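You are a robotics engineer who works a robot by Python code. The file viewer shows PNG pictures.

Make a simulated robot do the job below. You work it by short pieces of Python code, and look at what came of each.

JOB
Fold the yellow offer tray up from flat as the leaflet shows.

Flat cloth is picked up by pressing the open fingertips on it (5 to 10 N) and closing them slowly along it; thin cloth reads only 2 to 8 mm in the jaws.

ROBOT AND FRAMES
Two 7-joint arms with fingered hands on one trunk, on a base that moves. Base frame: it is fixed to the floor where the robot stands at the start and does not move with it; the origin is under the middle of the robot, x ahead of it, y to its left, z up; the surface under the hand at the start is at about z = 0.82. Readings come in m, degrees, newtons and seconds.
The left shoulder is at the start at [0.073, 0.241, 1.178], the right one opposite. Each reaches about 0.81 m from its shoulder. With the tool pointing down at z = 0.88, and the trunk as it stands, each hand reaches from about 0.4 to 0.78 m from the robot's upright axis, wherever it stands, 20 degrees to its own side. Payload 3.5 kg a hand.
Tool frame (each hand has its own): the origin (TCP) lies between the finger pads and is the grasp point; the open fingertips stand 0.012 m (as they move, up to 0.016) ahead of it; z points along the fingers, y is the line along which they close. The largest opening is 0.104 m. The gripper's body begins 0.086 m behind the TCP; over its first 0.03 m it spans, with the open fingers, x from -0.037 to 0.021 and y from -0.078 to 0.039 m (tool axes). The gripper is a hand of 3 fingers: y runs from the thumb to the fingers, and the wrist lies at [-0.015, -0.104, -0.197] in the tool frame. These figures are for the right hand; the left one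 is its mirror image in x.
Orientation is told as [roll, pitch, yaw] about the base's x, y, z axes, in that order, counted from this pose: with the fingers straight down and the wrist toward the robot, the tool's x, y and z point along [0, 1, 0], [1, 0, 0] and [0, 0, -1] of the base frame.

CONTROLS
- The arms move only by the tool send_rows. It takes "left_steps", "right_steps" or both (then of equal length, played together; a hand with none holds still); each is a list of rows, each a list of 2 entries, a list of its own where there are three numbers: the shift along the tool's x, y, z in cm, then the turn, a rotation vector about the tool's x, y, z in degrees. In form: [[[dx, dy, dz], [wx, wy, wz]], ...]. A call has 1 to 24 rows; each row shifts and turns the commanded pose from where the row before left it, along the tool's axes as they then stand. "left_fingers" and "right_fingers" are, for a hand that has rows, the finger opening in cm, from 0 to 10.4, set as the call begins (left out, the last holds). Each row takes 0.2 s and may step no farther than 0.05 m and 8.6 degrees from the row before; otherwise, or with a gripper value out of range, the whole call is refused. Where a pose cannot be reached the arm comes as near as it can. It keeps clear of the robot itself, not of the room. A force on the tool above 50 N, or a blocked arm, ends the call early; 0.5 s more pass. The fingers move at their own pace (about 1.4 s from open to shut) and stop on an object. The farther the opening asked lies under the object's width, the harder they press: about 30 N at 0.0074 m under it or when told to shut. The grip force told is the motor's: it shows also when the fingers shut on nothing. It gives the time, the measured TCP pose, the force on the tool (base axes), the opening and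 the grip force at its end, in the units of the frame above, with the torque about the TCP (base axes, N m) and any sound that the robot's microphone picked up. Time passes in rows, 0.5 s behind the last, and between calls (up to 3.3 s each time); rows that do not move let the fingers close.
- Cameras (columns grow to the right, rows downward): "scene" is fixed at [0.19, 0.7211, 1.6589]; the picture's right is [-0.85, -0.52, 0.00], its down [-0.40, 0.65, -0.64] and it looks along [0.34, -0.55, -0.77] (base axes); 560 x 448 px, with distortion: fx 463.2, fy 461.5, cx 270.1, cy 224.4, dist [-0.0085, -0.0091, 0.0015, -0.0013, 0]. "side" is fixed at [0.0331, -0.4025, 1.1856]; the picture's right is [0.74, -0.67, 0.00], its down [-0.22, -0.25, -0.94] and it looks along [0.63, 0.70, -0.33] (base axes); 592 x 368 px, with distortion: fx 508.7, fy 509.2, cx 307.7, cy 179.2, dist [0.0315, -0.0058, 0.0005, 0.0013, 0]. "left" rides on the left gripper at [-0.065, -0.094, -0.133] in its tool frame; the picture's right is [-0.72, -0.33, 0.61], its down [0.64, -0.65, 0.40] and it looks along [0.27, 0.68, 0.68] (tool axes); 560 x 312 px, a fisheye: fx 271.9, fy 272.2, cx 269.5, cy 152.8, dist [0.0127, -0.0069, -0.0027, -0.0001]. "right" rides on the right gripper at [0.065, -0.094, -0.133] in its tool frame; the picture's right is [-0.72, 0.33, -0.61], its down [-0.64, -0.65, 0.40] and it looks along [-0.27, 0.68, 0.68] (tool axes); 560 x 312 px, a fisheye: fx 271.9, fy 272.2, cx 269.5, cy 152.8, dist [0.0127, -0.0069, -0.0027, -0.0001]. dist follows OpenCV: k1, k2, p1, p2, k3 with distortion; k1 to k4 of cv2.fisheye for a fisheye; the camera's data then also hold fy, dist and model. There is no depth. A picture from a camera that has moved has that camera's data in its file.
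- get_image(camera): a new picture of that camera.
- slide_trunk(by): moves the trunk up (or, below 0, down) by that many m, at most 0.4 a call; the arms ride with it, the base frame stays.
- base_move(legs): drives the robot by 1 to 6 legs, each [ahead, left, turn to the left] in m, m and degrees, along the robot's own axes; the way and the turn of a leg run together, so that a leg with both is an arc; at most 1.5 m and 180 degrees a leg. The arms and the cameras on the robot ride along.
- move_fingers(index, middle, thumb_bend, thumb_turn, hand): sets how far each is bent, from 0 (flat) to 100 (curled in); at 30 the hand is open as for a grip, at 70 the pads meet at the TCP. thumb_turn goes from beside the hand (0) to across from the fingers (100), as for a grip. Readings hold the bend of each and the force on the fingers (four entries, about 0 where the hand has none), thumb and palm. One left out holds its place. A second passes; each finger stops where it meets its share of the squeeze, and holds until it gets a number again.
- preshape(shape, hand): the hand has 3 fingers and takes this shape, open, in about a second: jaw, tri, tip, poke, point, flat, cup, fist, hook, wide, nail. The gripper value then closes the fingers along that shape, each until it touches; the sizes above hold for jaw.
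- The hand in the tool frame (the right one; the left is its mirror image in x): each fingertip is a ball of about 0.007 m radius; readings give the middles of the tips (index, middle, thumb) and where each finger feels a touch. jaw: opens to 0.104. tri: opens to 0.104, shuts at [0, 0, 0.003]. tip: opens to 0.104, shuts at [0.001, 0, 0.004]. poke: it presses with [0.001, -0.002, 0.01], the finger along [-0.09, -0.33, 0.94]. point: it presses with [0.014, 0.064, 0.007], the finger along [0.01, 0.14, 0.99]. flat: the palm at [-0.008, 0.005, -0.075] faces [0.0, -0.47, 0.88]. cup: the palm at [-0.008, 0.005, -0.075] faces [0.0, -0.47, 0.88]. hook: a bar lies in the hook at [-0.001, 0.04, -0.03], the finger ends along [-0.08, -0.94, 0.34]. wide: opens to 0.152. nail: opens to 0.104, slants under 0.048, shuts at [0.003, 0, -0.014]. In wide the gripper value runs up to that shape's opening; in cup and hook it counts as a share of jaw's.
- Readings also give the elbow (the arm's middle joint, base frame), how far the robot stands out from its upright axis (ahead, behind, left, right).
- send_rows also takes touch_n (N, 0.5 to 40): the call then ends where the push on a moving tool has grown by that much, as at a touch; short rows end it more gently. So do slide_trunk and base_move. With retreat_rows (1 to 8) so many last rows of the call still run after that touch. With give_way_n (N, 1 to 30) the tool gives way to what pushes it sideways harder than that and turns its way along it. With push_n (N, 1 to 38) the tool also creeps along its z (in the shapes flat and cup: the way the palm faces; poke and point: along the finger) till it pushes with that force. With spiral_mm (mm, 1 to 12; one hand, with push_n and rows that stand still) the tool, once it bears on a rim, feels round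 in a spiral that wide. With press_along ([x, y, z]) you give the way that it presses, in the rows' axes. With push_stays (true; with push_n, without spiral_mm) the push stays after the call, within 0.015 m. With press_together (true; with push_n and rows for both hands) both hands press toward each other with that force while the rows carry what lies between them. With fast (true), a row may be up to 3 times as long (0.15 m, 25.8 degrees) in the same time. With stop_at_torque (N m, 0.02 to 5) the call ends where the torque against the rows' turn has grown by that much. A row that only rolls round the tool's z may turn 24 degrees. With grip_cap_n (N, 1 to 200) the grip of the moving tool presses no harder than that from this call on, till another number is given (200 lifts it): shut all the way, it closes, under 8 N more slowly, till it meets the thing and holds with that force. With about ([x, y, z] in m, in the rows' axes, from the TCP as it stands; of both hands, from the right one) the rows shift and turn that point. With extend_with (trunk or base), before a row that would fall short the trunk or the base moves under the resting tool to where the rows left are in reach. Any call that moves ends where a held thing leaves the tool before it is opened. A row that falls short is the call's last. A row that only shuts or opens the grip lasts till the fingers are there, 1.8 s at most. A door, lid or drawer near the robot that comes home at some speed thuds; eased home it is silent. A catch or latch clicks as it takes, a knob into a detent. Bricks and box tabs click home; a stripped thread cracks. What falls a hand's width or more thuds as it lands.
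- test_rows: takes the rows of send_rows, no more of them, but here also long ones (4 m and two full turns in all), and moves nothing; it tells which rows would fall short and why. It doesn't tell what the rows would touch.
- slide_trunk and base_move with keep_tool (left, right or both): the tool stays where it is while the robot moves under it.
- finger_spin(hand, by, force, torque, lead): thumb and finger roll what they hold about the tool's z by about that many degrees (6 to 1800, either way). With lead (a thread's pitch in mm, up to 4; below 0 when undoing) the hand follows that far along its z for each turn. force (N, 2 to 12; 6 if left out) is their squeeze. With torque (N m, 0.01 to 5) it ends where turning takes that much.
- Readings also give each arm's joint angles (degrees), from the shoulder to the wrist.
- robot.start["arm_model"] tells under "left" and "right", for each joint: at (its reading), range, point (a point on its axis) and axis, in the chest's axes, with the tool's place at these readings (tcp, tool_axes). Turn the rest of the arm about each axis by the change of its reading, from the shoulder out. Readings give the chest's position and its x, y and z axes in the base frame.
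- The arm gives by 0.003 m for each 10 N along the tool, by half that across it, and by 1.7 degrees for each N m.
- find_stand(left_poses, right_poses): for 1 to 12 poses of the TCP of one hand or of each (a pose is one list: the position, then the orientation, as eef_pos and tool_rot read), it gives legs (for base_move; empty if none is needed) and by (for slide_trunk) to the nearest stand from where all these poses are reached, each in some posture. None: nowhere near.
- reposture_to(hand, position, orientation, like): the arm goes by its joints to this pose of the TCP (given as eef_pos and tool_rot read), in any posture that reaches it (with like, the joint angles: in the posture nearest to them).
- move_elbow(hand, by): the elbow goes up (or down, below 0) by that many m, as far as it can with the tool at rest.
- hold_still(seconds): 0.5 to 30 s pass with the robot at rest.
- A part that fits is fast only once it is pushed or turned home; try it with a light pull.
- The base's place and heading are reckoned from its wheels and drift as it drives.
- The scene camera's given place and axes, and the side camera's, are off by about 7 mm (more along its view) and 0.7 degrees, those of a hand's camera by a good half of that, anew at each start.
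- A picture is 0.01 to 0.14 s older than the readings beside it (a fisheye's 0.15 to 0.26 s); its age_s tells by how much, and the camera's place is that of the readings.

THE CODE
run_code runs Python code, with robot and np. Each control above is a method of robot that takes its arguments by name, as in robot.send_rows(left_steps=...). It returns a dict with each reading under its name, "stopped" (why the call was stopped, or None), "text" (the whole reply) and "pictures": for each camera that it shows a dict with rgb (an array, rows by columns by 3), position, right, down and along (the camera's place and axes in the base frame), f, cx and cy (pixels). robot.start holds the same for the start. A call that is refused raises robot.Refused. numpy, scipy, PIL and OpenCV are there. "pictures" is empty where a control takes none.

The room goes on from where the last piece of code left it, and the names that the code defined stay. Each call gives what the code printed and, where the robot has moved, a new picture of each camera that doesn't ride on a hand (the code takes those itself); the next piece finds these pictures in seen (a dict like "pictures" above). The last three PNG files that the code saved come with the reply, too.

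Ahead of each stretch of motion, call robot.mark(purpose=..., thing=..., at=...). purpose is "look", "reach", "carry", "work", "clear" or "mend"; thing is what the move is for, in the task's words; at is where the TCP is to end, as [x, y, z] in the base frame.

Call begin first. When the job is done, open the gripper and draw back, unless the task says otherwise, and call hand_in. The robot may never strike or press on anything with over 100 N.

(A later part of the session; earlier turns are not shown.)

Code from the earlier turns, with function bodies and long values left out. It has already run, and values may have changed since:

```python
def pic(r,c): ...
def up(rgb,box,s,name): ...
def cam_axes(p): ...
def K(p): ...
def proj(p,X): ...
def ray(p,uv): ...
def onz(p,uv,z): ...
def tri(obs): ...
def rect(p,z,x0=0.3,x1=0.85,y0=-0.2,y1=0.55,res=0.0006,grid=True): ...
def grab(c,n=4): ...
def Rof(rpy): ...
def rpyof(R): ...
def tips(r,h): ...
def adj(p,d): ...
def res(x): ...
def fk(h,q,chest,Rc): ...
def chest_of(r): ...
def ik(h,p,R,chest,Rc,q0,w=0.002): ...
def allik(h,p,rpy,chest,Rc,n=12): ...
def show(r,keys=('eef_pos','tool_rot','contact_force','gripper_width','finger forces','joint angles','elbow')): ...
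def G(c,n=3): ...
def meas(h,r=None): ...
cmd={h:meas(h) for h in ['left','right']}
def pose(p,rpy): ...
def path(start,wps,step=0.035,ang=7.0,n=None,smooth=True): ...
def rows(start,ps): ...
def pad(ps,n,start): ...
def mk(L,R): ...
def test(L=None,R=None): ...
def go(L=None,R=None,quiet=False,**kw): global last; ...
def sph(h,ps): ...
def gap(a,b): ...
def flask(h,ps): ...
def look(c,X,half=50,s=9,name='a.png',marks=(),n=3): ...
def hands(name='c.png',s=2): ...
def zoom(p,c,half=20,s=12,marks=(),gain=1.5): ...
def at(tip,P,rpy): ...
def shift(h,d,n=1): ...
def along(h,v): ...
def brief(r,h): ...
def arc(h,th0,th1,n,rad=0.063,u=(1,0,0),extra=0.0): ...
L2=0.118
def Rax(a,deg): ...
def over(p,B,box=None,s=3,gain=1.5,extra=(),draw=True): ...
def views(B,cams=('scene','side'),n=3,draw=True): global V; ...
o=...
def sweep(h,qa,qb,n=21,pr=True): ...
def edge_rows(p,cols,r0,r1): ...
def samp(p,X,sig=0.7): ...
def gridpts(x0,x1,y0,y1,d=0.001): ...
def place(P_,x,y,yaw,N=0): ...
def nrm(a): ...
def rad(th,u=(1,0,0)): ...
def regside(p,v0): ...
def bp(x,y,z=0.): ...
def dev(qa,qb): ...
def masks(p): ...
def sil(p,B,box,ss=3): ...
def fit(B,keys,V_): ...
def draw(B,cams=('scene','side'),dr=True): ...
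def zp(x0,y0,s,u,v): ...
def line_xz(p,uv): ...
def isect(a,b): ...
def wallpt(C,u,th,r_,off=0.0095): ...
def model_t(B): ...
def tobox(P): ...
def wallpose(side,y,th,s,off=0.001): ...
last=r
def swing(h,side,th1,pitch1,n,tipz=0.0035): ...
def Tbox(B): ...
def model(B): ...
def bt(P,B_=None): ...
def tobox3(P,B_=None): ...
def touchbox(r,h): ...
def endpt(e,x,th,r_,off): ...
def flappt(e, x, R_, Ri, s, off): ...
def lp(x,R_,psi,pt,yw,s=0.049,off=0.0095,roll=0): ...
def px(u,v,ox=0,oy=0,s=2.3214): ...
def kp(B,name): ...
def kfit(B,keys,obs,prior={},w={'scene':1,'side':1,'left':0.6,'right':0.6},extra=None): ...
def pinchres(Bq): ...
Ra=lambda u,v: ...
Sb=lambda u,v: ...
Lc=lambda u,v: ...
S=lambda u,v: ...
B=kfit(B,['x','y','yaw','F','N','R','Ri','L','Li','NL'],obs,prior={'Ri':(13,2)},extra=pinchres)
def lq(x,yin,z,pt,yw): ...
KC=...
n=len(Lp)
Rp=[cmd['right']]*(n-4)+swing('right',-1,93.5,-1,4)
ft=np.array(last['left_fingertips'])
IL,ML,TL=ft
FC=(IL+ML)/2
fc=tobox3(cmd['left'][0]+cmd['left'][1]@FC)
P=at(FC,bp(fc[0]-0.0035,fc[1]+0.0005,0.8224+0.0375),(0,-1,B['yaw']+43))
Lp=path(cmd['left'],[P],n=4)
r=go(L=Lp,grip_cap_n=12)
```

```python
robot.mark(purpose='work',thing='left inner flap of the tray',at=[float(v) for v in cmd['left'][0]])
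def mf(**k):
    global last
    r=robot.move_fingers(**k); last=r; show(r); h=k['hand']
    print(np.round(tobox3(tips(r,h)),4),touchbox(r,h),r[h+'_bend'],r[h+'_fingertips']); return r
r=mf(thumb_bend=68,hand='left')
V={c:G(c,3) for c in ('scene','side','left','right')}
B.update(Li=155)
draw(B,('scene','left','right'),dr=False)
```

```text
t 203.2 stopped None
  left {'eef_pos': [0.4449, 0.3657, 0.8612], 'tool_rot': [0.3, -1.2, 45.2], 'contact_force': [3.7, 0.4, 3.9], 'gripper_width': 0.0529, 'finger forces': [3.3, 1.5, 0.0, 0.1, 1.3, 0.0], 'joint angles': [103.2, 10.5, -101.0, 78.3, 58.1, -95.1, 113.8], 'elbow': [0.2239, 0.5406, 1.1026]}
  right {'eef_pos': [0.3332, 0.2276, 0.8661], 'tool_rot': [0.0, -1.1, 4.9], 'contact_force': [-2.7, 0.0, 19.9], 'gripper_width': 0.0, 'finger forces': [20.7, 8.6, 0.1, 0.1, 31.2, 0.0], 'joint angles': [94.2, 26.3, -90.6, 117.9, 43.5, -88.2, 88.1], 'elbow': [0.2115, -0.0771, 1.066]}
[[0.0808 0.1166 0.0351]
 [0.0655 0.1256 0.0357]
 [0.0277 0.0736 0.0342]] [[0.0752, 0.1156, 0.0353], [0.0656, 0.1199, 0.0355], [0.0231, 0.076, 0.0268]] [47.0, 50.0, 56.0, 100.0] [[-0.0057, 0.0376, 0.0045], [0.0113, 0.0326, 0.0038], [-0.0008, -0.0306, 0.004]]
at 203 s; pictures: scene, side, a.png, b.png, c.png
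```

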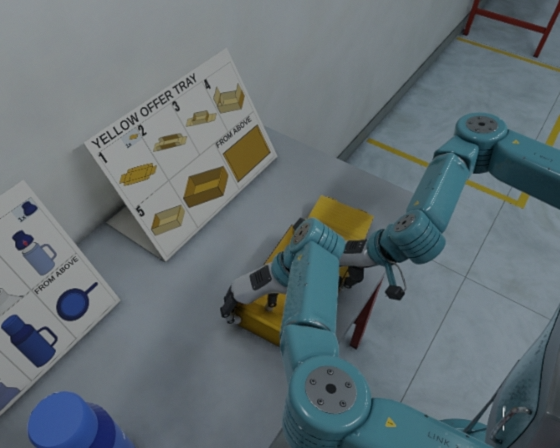

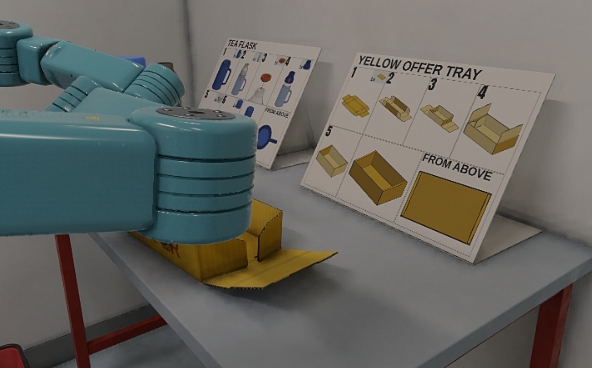

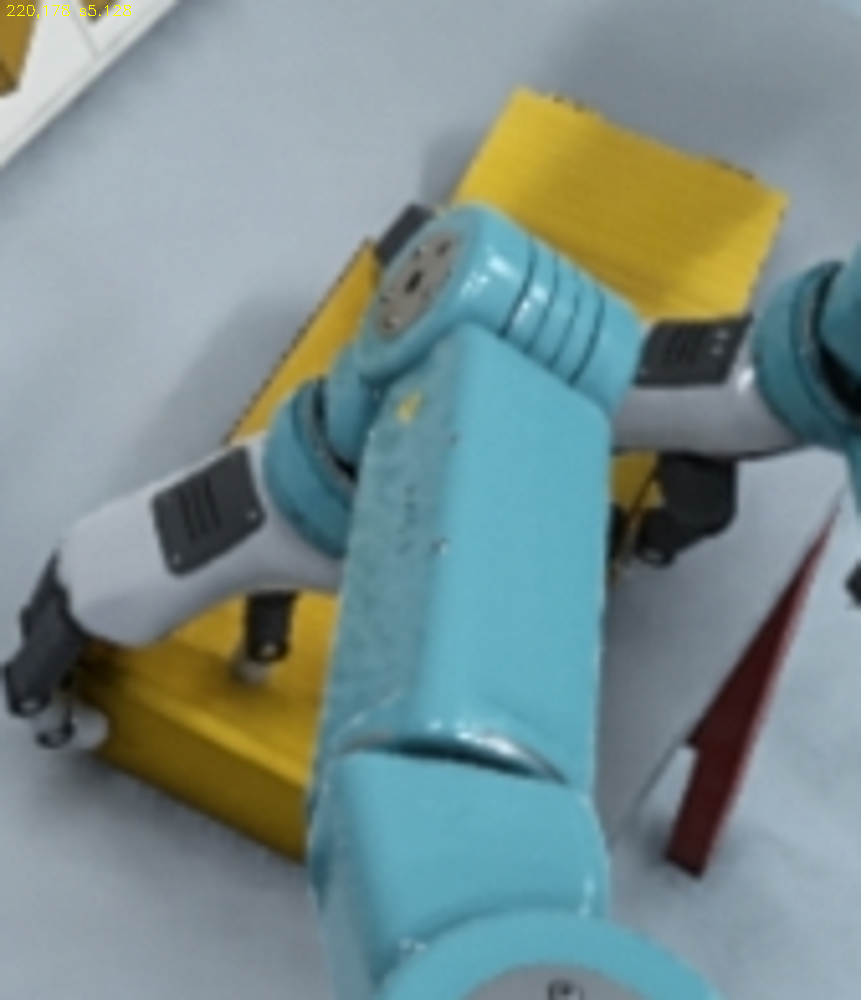

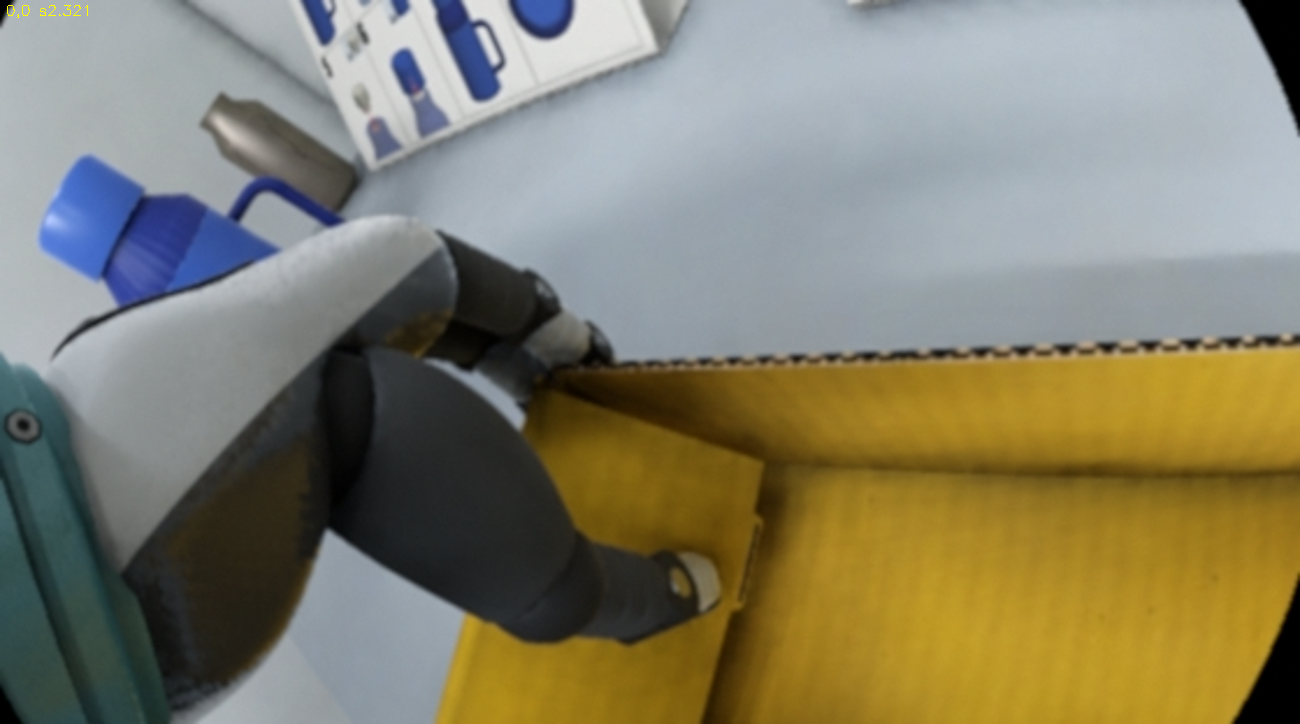

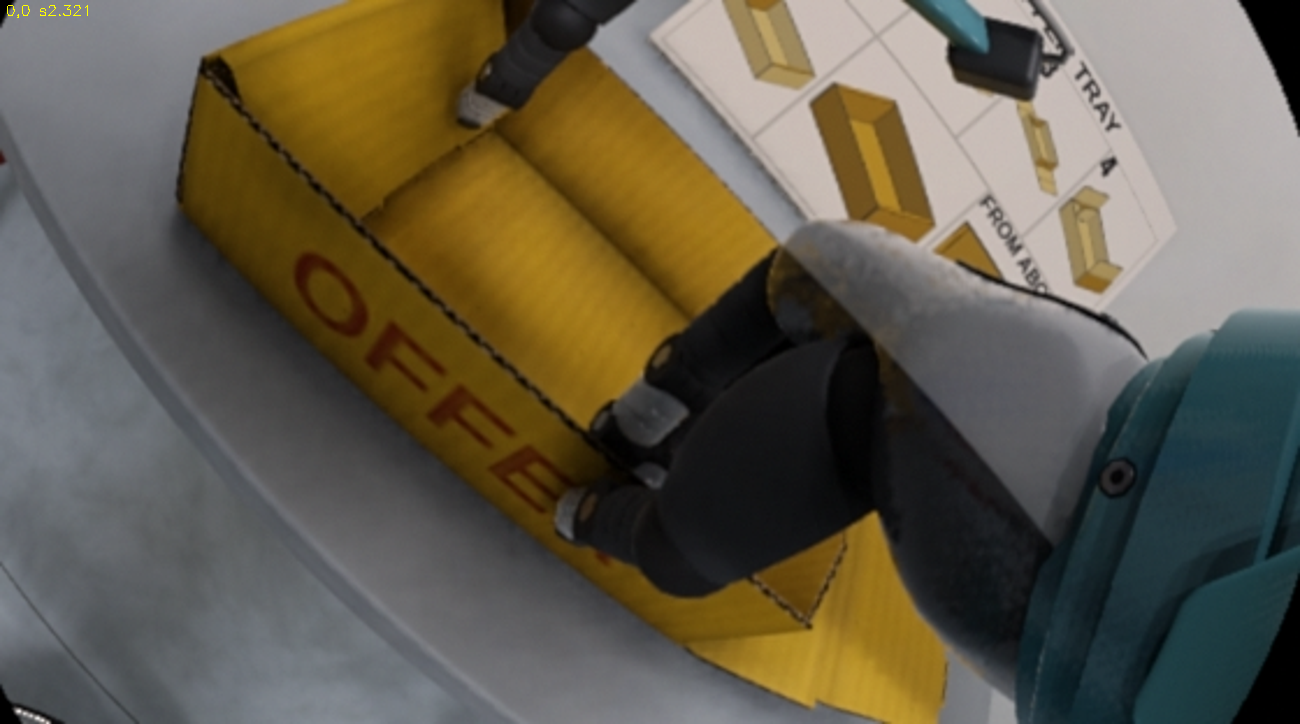

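```python
r=mf(thumb_bend=84,hand='left')
def hs(t,h='left'):
    global last
    r=robot.hold_still(seconds=t); last=r; show(r)
    print(np.round(tobox3(tips(r,h)),4),touchbox(r,h),r[h+'_bend'],r[h+'_fingertips']); return r
if r['left_bend'][2]<80: r=hs(1.5)
V={c:G(c,3) for c in ('scene','side','left','right')}
draw(B,('scene','left','right'),dr=False)
```

```text
t 204.1 stopped None
  left {'eef_pos': [0.4448, 0.3657, 0.8611], 'tool_rot': [0.3, -1.2, 45.2], 'contact_force': [4.2, 1.5, 3.6], 'gripper_width': 0.0476, 'finger forces': [3.3, 1.8, 0.0, 0.0, 1.5, 0.1], 'joint angles': [103.2, 10.5, -101.0, 78.3, 58.1, -95.1, 113.8], 'elbow': [0.2239, 0.5406, 1.1026]}
  right {'eef_pos': [0.3332, 0.2276, 0.8661], 'tool_rot': [0.0, -1.1, 4.9], 'contact_force': [-3.3, -0.2, 19.2], 'gripper_width': 0.0, 'finger forces': [20.7, 8.6, 0.0, 0.0, 31.2, 0.0], 'joint angles': [94.2, 26.3, -90.6, 117.9, 43.5, -88.2, 88.1], 'elbow': [0.2115, -0.0771, 1.066]}
[[0.0807 0.1166 0.035 ]
 [0.0654 0.1256 0.0356]
 [0.0316 0.0762 0.0342]] [[0.0747, 0.1158, 0.0354], [0.0655, 0.1198, 0.0353], [0.0274, 0.0815, 0.0256]] [47.0, 50.0, 60.0, 100.0] [[-0.0057, 0.0376, 0.0045], [0.0113, 0.0326, 0.0038], [-0.0016, -0.0259, 0.004]]
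t 205.7 stopped None
  left {'eef_pos': [0.4447, 0.3657, 0.861], 'tool_rot': [0.3, -1.2, 45.3], 'contact_force': [4.0, -0.5, 4.4], 'gripper_width': 0.0488, 'finger forces': [3.4, 1.9, 0.0, 0.0, 1.4, 0.0], 'joint angles': [103.1, 10.4, -101.0, 78.3, 58.1, -95.1, 113.8], 'elbow': [0.2239, 0.5406, 1.1026]}
  right {'eef_pos': [0.3332, 0.2275, 0.8661], 'tool_rot': [0.0, -1.1, 4.9], 'contact_force': [-3.1, 0.3, 19.9], 'gripper_width': 0.0, 'finger forces': [20.7, 8.5, 0.0, 0.1, 31.1, 0.0], 'joint angles': [94.2, 26.3, -90.6, 117.9, 43.5, -88.2, 88.1], 'elbow': [0.2115, -0.0771, 1.066]}
[[0.0806 0.1167 0.0349]
 [0.0653 0.1256 0.0355]
 [0.0293 0.0763 0.0342]] [[0.0757, 0.1167, 0.0355], [0.0661, 0.1201, 0.0356], [0.0264, 0.0805, 0.0269]] [47.0, 50.0, 59.0, 100.0] [[-0.0057, 0.0376, 0.0045], [0.0113, 0.0326, 0.0038], [0.0, -0.0274, 0.0038]]
at 206 s; pictures: scene, side, a.png, b.png, c.png
```

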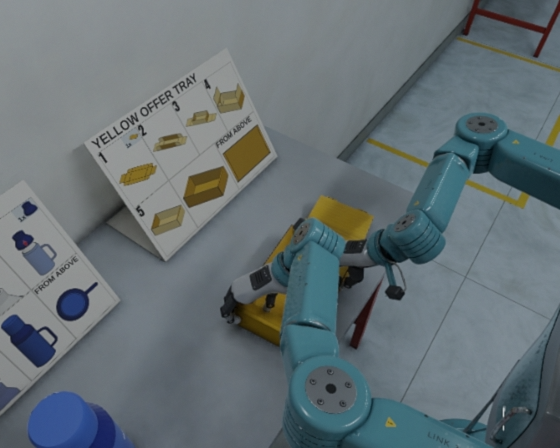

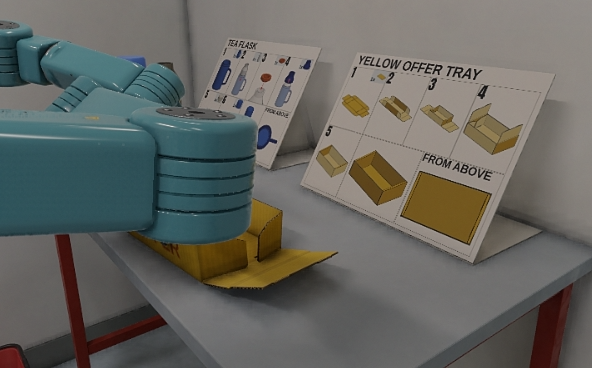

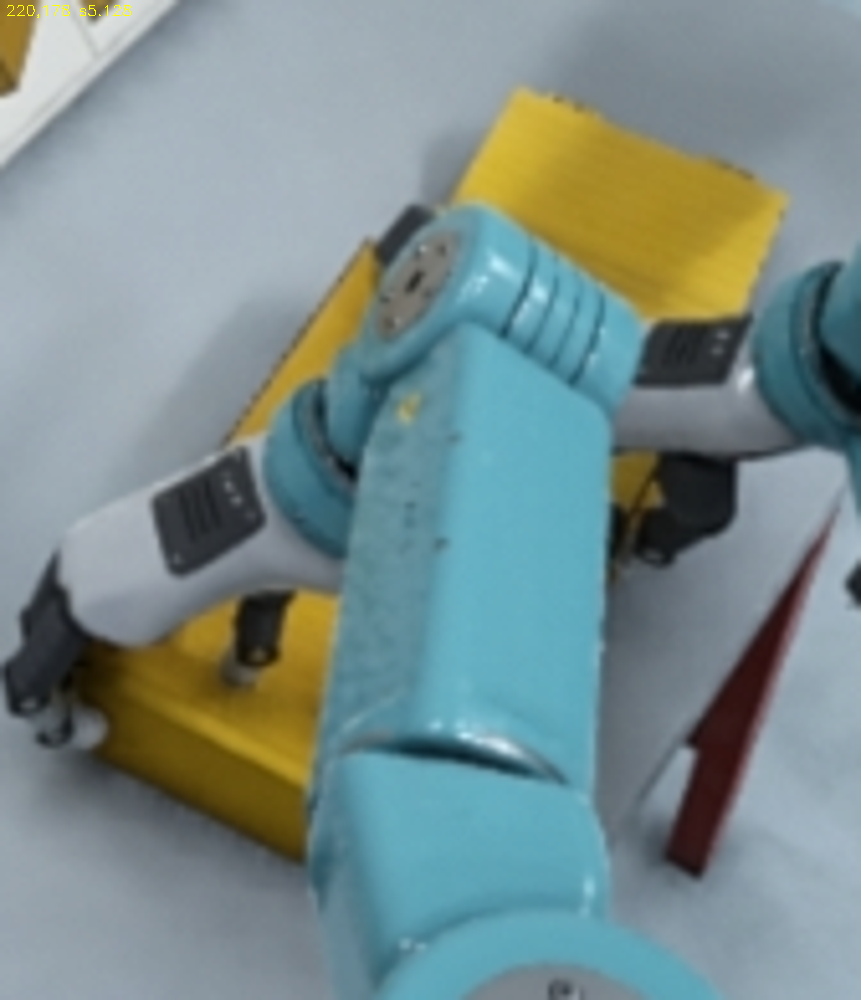

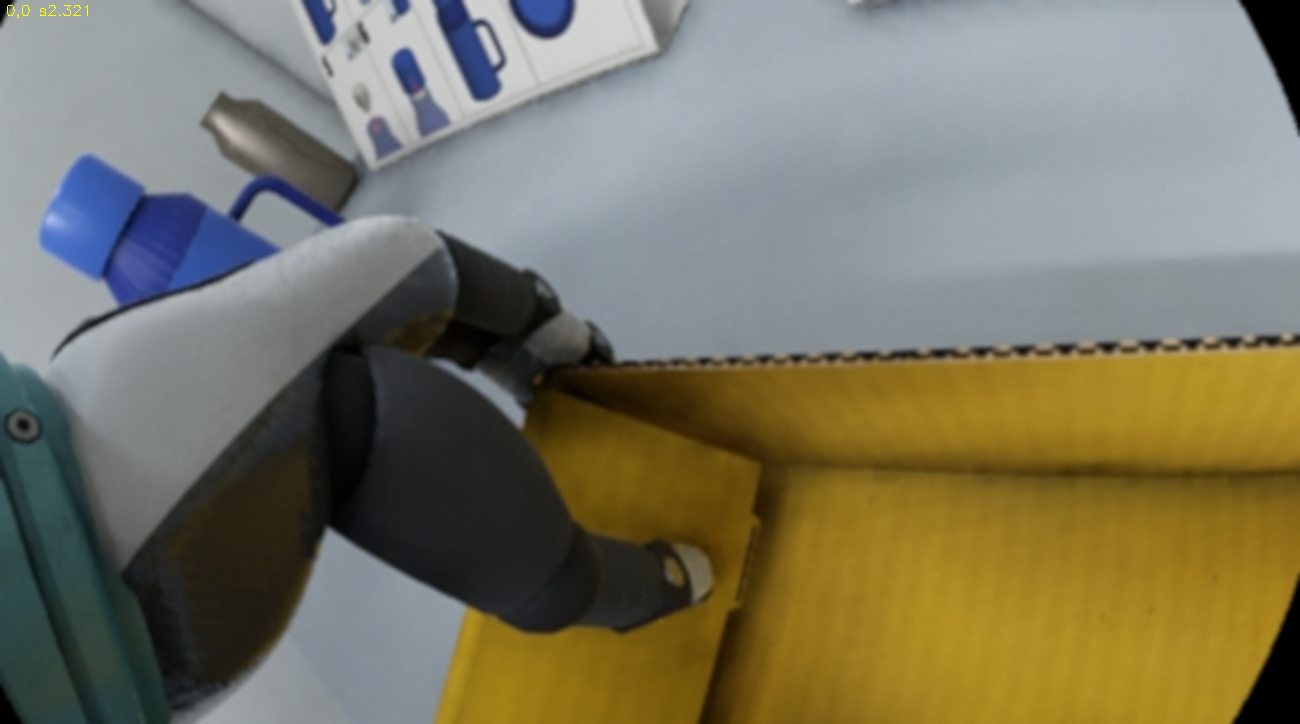

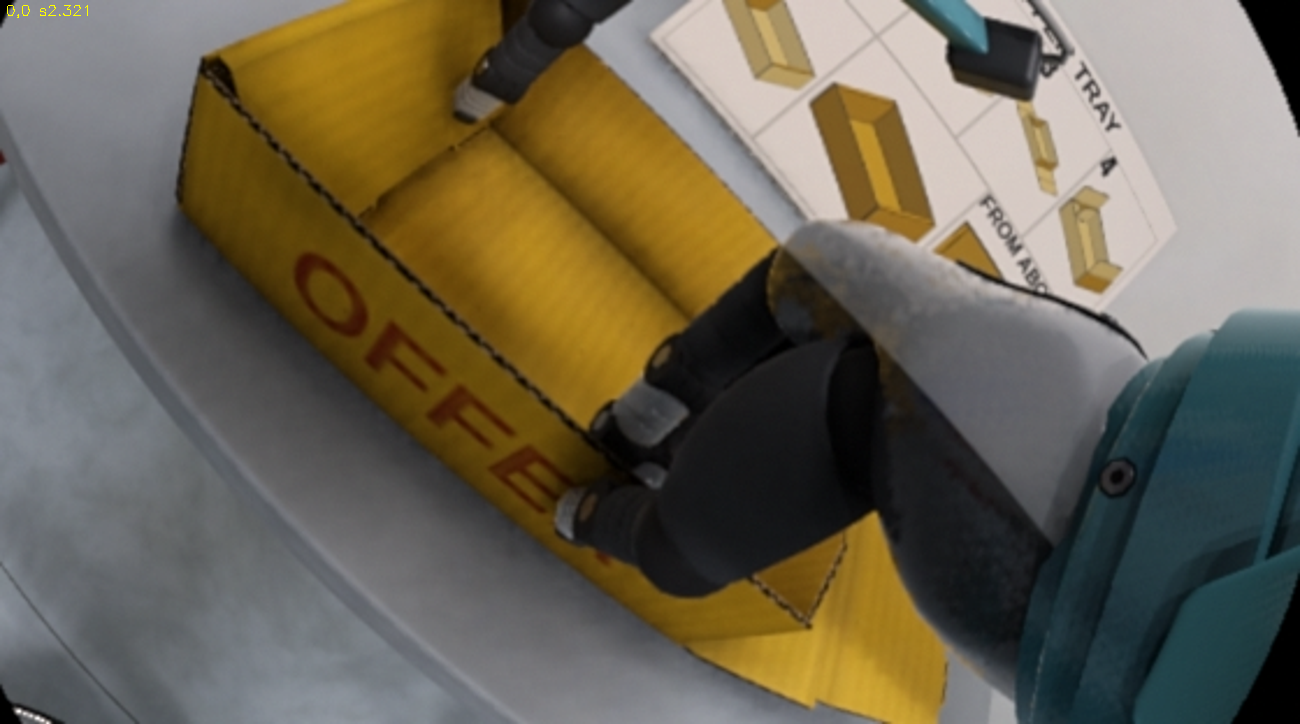

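```python
cmd['left']=meas('left')
def turn_about(h,tip,dyaw,n,d=(0,0,0)):
    p,R=cmd[h]; C=p+R@np.array(tip); out=[]
    for i in range(1,n+1):
        Q=Rax([0,0,1],dyaw*i/n)@R; out.append((C+np.array(d)*i/n-Q@np.array(tip),Q))
    return out
ft=np.array(last['left_fingertips'])
Lp=turn_about('left',(ft[0]+ft[1])/2,-7,3)
print(np.round([tobox3(Lp[-1][0]+Lp[-1][1]@t) for t in ft],4),gap(Lp[-1],meas('right')))
```

```text
[[0.08   0.1158 0.0349]
 [0.0659 0.1265 0.0355]
 [0.0242 0.0819 0.0342]] (np.float64(0.018), (5, 0))
at 206 s; pictures: none, as the robot has not moved
```

```python
import inspect
V=views(B,('scene','left','right'),draw=False)
```

```text
at 206 s; pictures: a.png, b.png, c.png
```

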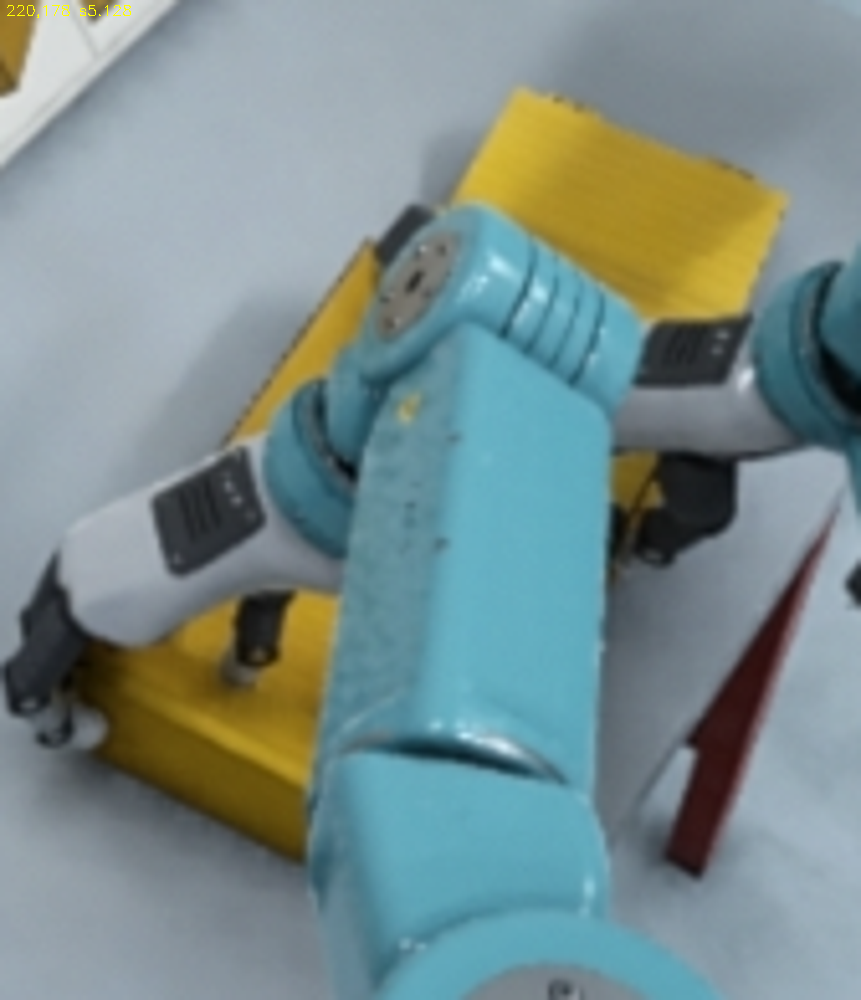

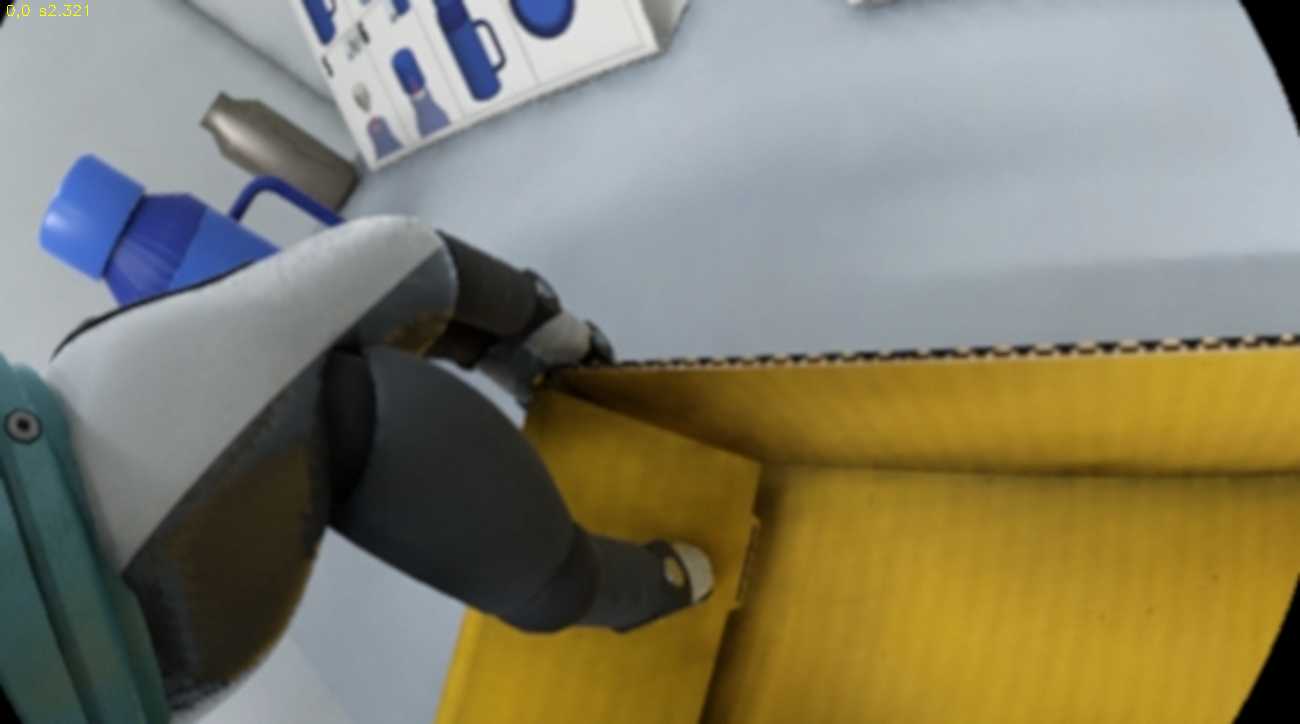

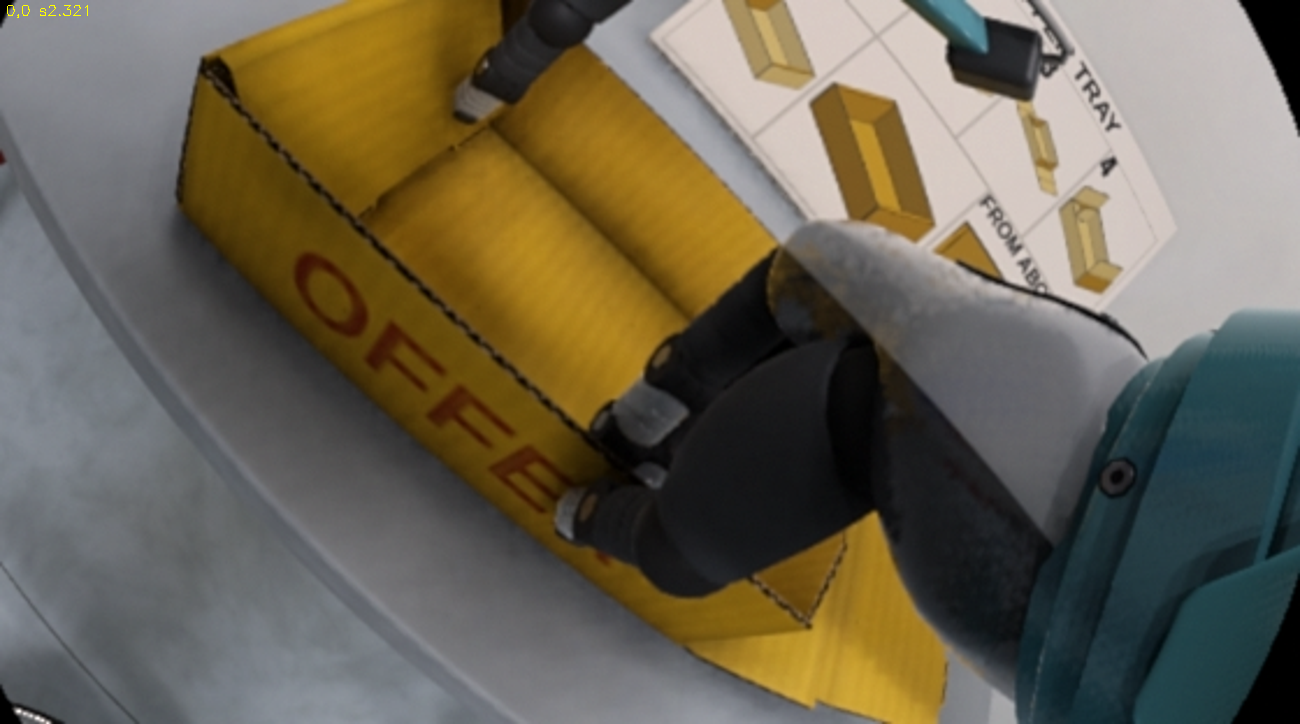

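```python
robot.mark(purpose='work',thing='left inner flap of the offer tray',at=[0.4447,0.3657,0.861])
r=robot.send_rows(left_steps=[[[0,0,0],[0,0,0]]],grip_cap_n=200)
print(r['text'])
r=robot.move_fingers(thumb_bend=84,hand='left')
print(r['text'])
```

```text
t: 206.0
left_eef_pos: [0.4447, 0.3657, 0.861]
left_tool_rot: [0.3, -1.2, 45.3]
left_contact_force: [2.6, 1.3, 3.1]
left_mean force: [4.17, 1.07, 3.52]
left_wrist_torque: [0.03, -0.09, 0.03]
left_gripper_width: 0.0488
left_grasp_force: 3.5
left_shape: fingers
left_bend: [47.0, 50.0, 59.0, 100.0]
left_finger forces: [3.4, 2.0, 0.0, 0.0, 1.5, 0.1]
left_fingertips: [[-0.0057, 0.0376, 0.0045], [0.0113, 0.0326, 0.0038], [0.0, -0.0274, 0.0038]]
left_touch: [[-0.0029, 0.0335, 0.0039], [0.0068, 0.0287, 0.0038], [0.005, -0.0276, 0.0102]]
left_joint angles: [103.1, 10.4, -101.0, 78.3, 58.1, -95.1, 113.8]
left_elbow: [0.2239, 0.5406, 1.1026]
right_eef_pos: [0.3332, 0.2275, 0.8661]
right_tool_rot: [0.0, -1.1, 4.9]
right_contact_force: [-3.1, -0.3, 18.5]
right_mean force: [-3.11, -0.04, 18.7]
right_wrist_torque: [0.02, 0.12, -0.02]
right_gripper_width: 0.0
right_grasp_force: 30.4
right_shape: jaw
right_bend: [72.0, 73.0, 65.0, 100.0]
right_finger forces: [20.8, 8.6, 0.0, 0.1, 31.2, 0.0]
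right_fingertips: [[0.0056, -0.0014, 0.0027], [-0.0106, -0.0013, 0.001], [0.0007, -0.0113, 0.0019]]
right_touch: [[0.0063, -0.0057, 0.0024], [-0.0106, -0.0052, 0.0022], [-0.0009, -0.0082, 0.0023]]
right_joint angles: [94.2, 26.3, -90.6, 117.9, 43.5, -88.2, 88.1]
right_elbow: [0.2115, -0.0771, 1.066]
left joints allow a turn about the tool's z of: [160.0, -50.0]
trunk travel left (down, up): [-0.206, 0.548]
robot x, y, heading: [-0.1716, 0.2697, 0.3]
stands out: [0.667, 0.24, 0.335, 0.403]
chest position: [-0.0942, 0.2704, 1.1112]
chest axes: [[0.9767, 0.0087, -0.2142], [-0.0089, 1.0, -0.0001], [0.2142, 0.002, 0.9768]]
t: 207.0
left_eef_pos: [0.4445, 0.3654, 0.861]
left_tool_rot: [0.3, -1.0, 45.4]
left_contact_force: [2.9, 0.5, 3.6]
left_mean force: [3.28, 0.55, 3.73]
left_wrist_torque: [0.0, -0.03, 0.0]
left_gripper_width: 0.0393
left_grasp_force: 3.2
left_shape: fingers
left_bend: [47.0, 49.0, 68.0, 100.0]
left_finger forces: [2.8, 1.4, 0.0, 0.1, 1.8, 0.0]
left_fingertips: [[-0.0057, 0.0376, 0.0045], [0.0101, 0.0344, 0.003], [0.0, -0.016, 0.0049]]
left_touch: [[-0.0021, 0.0326, 0.0039], [0.006, 0.0303, 0.0043], [0.0048, -0.0149, 0.01]]
left_joint angles: [103.1, 10.4, -101.0, 78.3, 58.2, -95.1, 113.8]
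left_elbow: [0.221, 0.5397, 1.1039]
right_eef_pos: [0.3332, 0.2275, 0.8661]
right_tool_rot: [0.0, -1.1, 4.9]
right_contact_force: [-3.6, -0.2, 20.2]
right_mean force: [-3.01, -0.47, 19.62]
right_wrist_torque: [0.01, 0.13, 0.04]
right_gripper_width: 0.0
right_grasp_force: 30.3
right_shape: jaw
right_bend: [72.0, 73.0, 65.0, 100.0]
right_finger forces: [20.7, 8.6, 0.1, 0.0, 31.2, 0.0]
right_fingertips: [[0.0056, -0.0014, 0.0027], [-0.0106, -0.0013, 0.001], [0.0007, -0.0113, 0.0019]]
right_touch: [[0.0059, -0.0053, 0.0028], [-0.0105, -0.0052, 0.0018], [0.0006, -0.0083, 0.0014]]
right_joint angles: [94.2, 26.3, -90.6, 117.9, 43.5, -88.2, 88.1]
right_elbow: [0.2115, -0.0771, 1.066]
trunk travel left (down, up): [-0.206, 0.548]
robot x, y, heading: [-0.1716, 0.2697, 0.3]
stands out: [0.667, 0.24, 0.334, 0.403]
chest position: [-0.0942, 0.2703, 1.1112]
chest axes: [[0.9767, 0.0087, -0.2142], [-0.0089, 1.0, -0.0001], [0.2142, 0.002, 0.9768]]
at 207 s; pictures: scene, side
```

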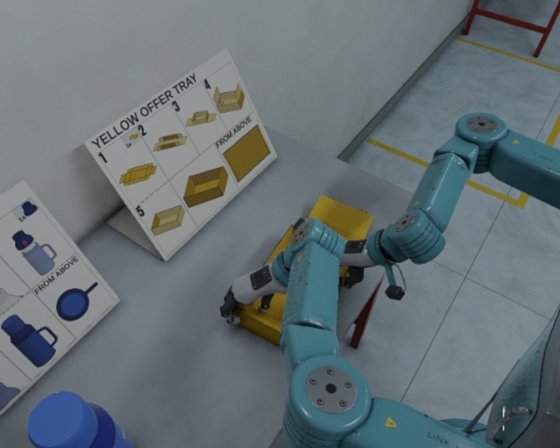

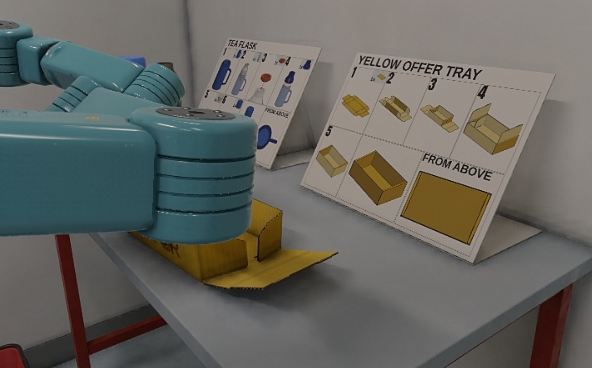

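```python
def st(r,h='left'):
    P=np.array(r[h+'_eef_pos']); Rm=Rof(r[h+'_tool_rot'])
    T=np.array(r[h+'_fingertips'])
    print('t',r['t'],'stopped',r['stopped'],'sound',[l for l in r['text'].split('\n') if 'sound' in l.lower() or 'click' in l.lower()])
    print(h,'pos',P,'rot',r[h+'_tool_rot'],'F',r[h+'_contact_force'],'bend',r.get(h+'_bend'),'ff',r.get(h+'_finger forces'))
    print(' tips box',[np.round(tobox3(P+Rm@t),4).tolist() for t in T])
r=robot.move_fingers(thumb_bend=88,hand='left'); st(r)
V=views(B,('left','right'),draw=False)
```

```text
t 208.3 stopped None sound []
left pos [0.4445 0.3643 0.8601] rot [0.3, -0.9, 45.0] F [2.5, -2.2, 1.8] bend [45.0, 46.0, 72.0, 100.0] ff [2.0, 0.4, 0.0, 0.1, 2.7, 0.0]
 tips box [[0.0825, 0.1158, 0.0339], [0.0706, 0.1267, 0.0346], [0.0456, 0.0897, 0.0359]]
at 208 s; pictures: scene, side, a.png, b.png
```

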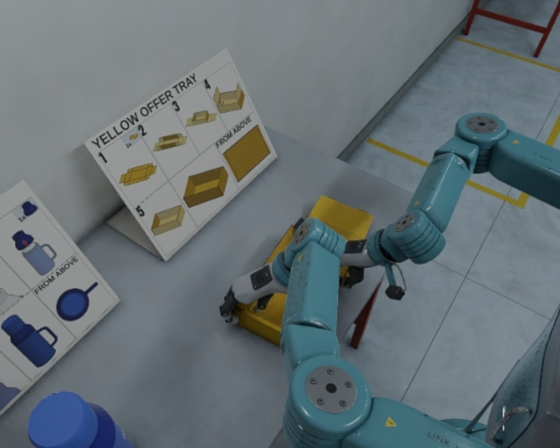

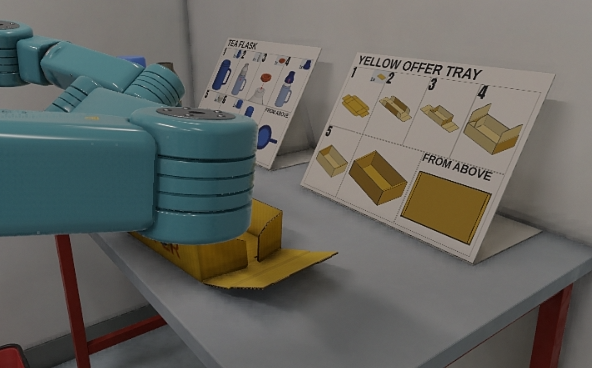

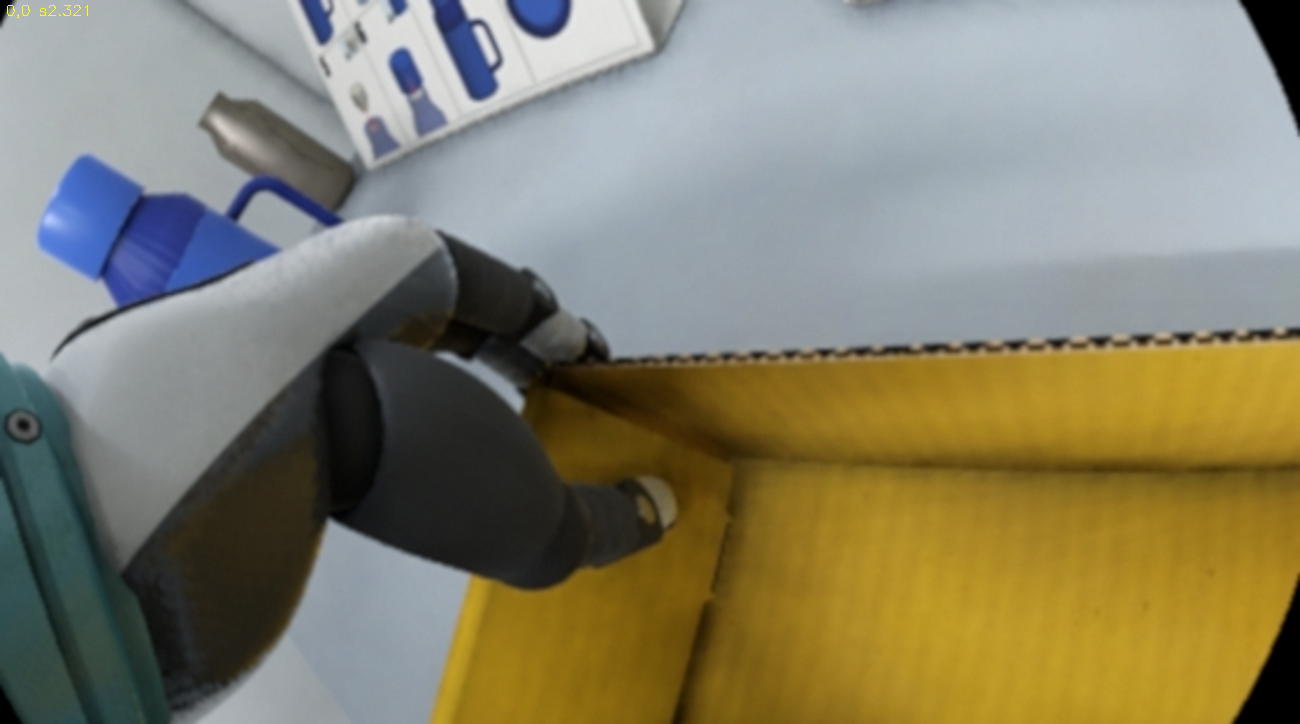

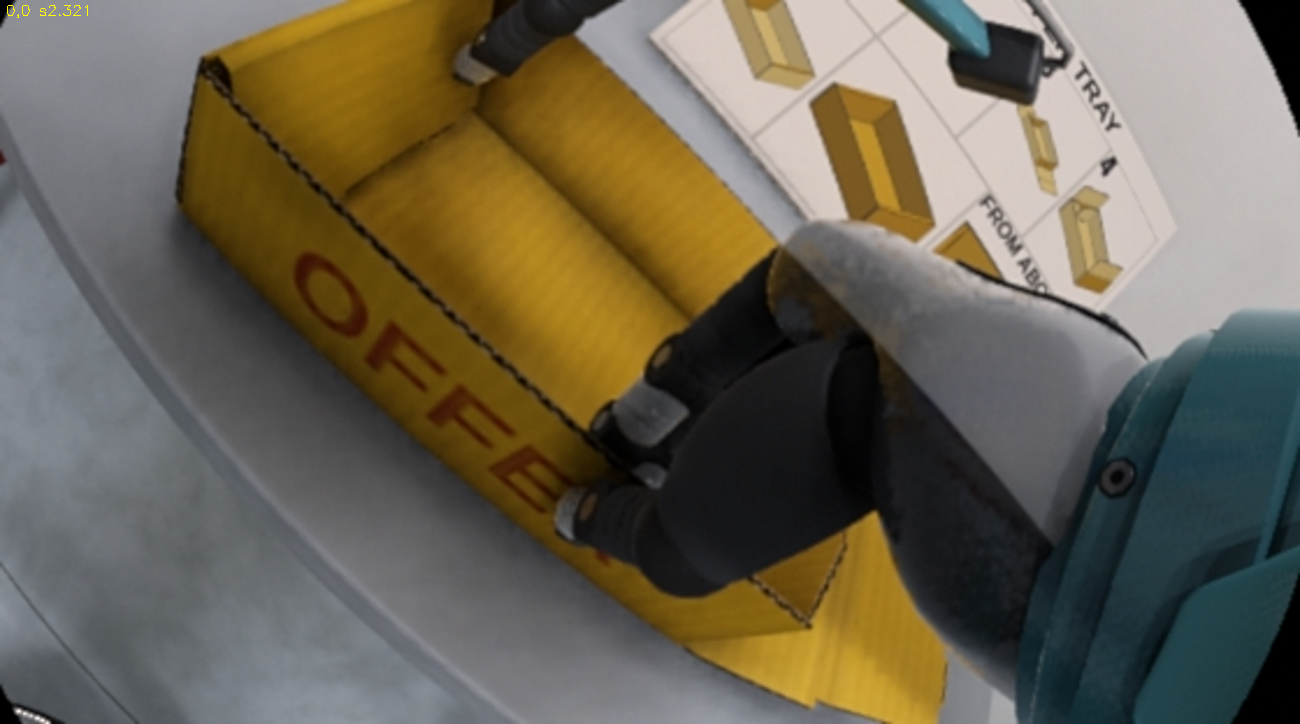

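```python
V=views(B,('left','right','scene'),n=5,draw=False)
from PIL import Image
B2=dict(B); B2['Li']=165
o=over(V['right'],B2,box=(60,0,260,130),s=6,draw=True); print(type(o))
o.save('a.png') if hasattr(o,'save') else Image.fromarray(o).save('a.png')
o=over(V['right'],B2,box=(60,0,260,130),s=6,draw=False); o.save('b.png')
o=over(V['left'],B2,box=(180,130,400,312),s=5,draw=True); o.save('c.png')
```

```text
Traceback (most recent call last):
  File "code125", line 4, in <module>
    o=over(V['right'],B2,box=(60,0,260,130),s=6,draw=True); print(type(o))
           ~^^^^^^^^^
TypeError: 'NoneType' object is not subscriptable
at 208 s; pictures: a.png, b.png, c.png
```

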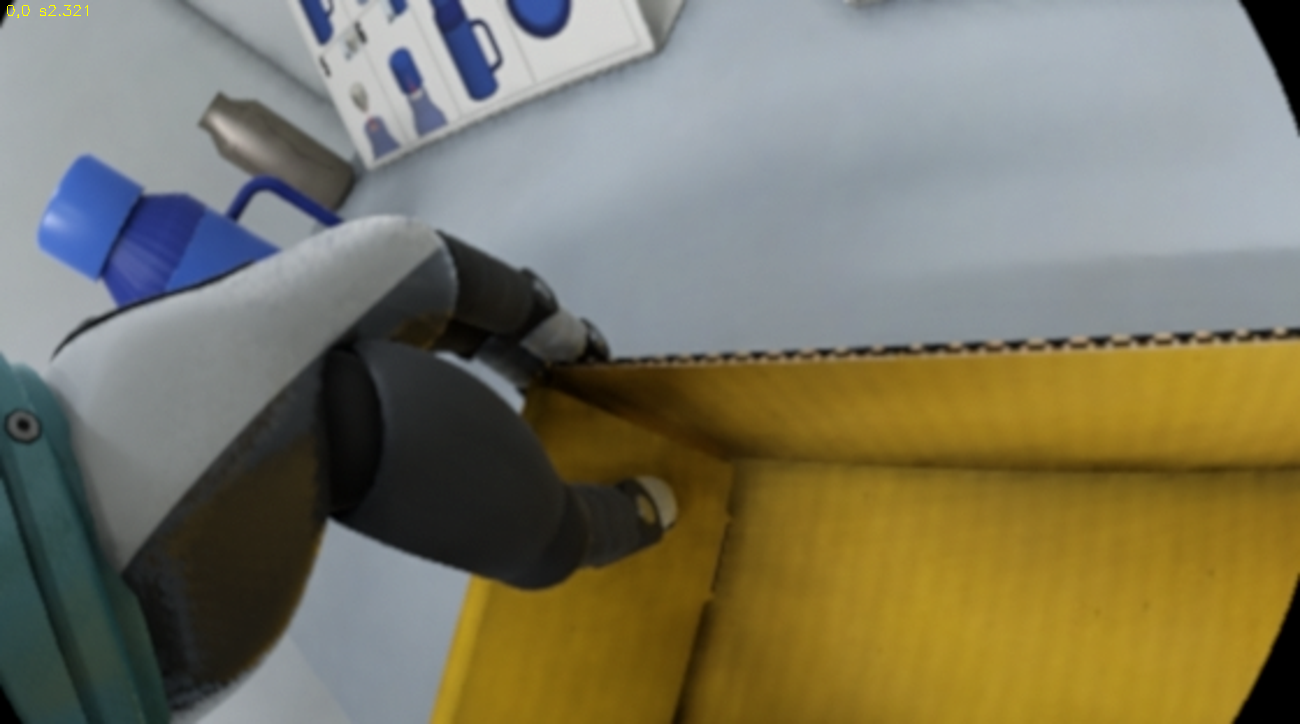

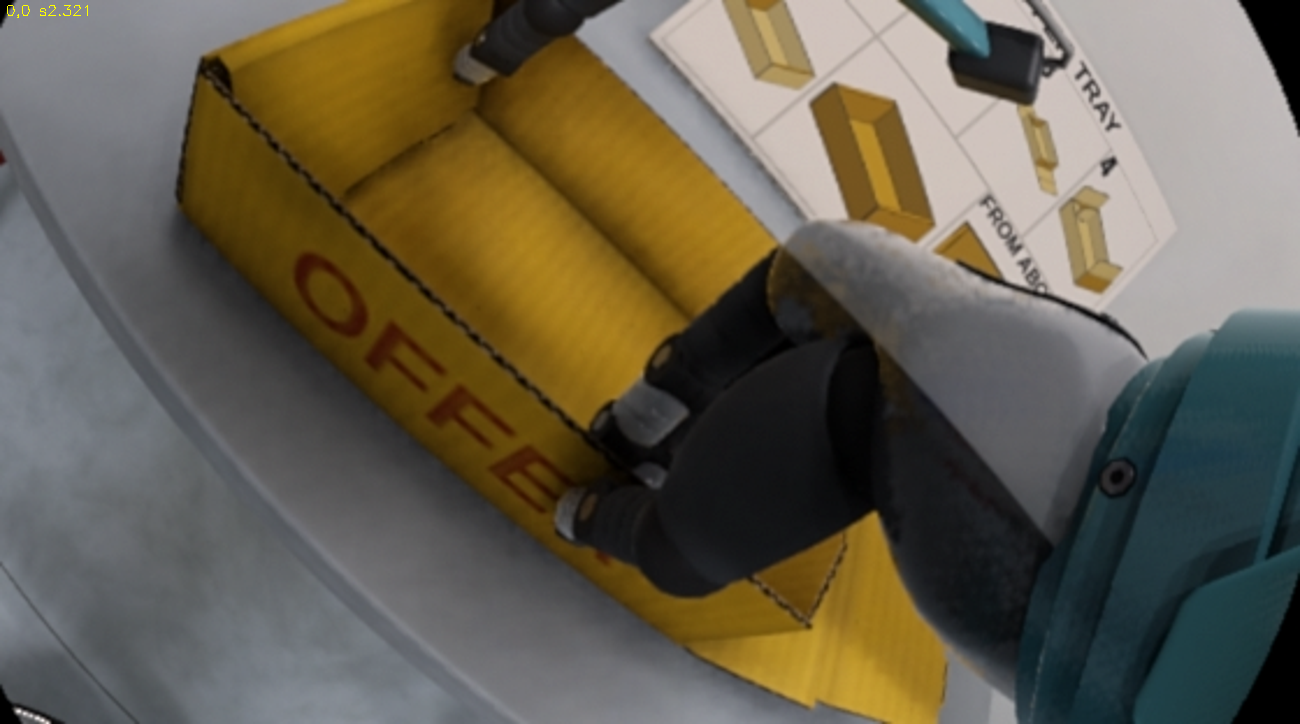

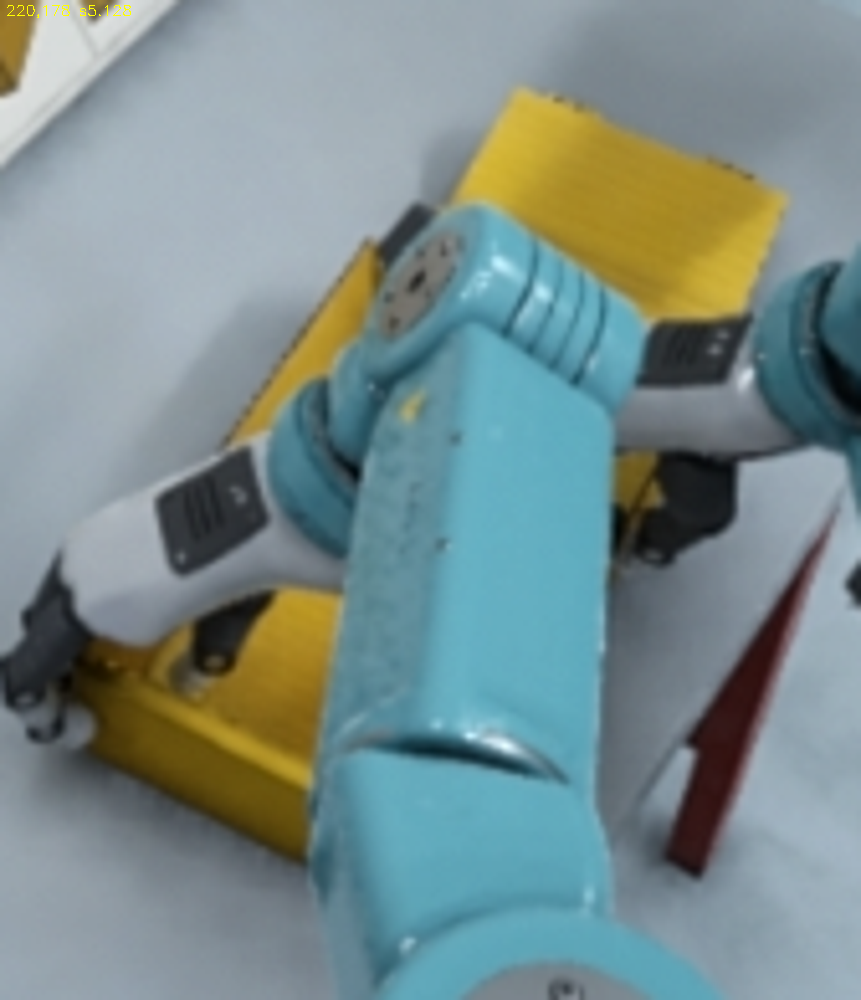

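```python
V={}
views(B,('left','right','scene'),n=5,draw=False)
print(type(V), V.keys() if V else None)
B2=dict(B); B2['Li']=160
o=over(V['right'],B2,box=(60,0,260,130),s=6,draw=True); print(type(o))
def sv(o,f):
    if hasattr(o,'save'): o.save(f)
    else: Image.fromarray(o).save(f)
sv(o,'a.png')
sv(over(V['right'],B2,box=(60,0,260,130),s=6,draw=False),'b.png')
sv(over(V['left'],B2,box=(180,130,400,312),s=5,draw=True),'c.png')
```

```text
<class 'dict'> dict_keys(['left', 'right', 'scene'])
<class 'numpy.ndarray'>
at 208 s; pictures: a.png, b.png, c.png
```

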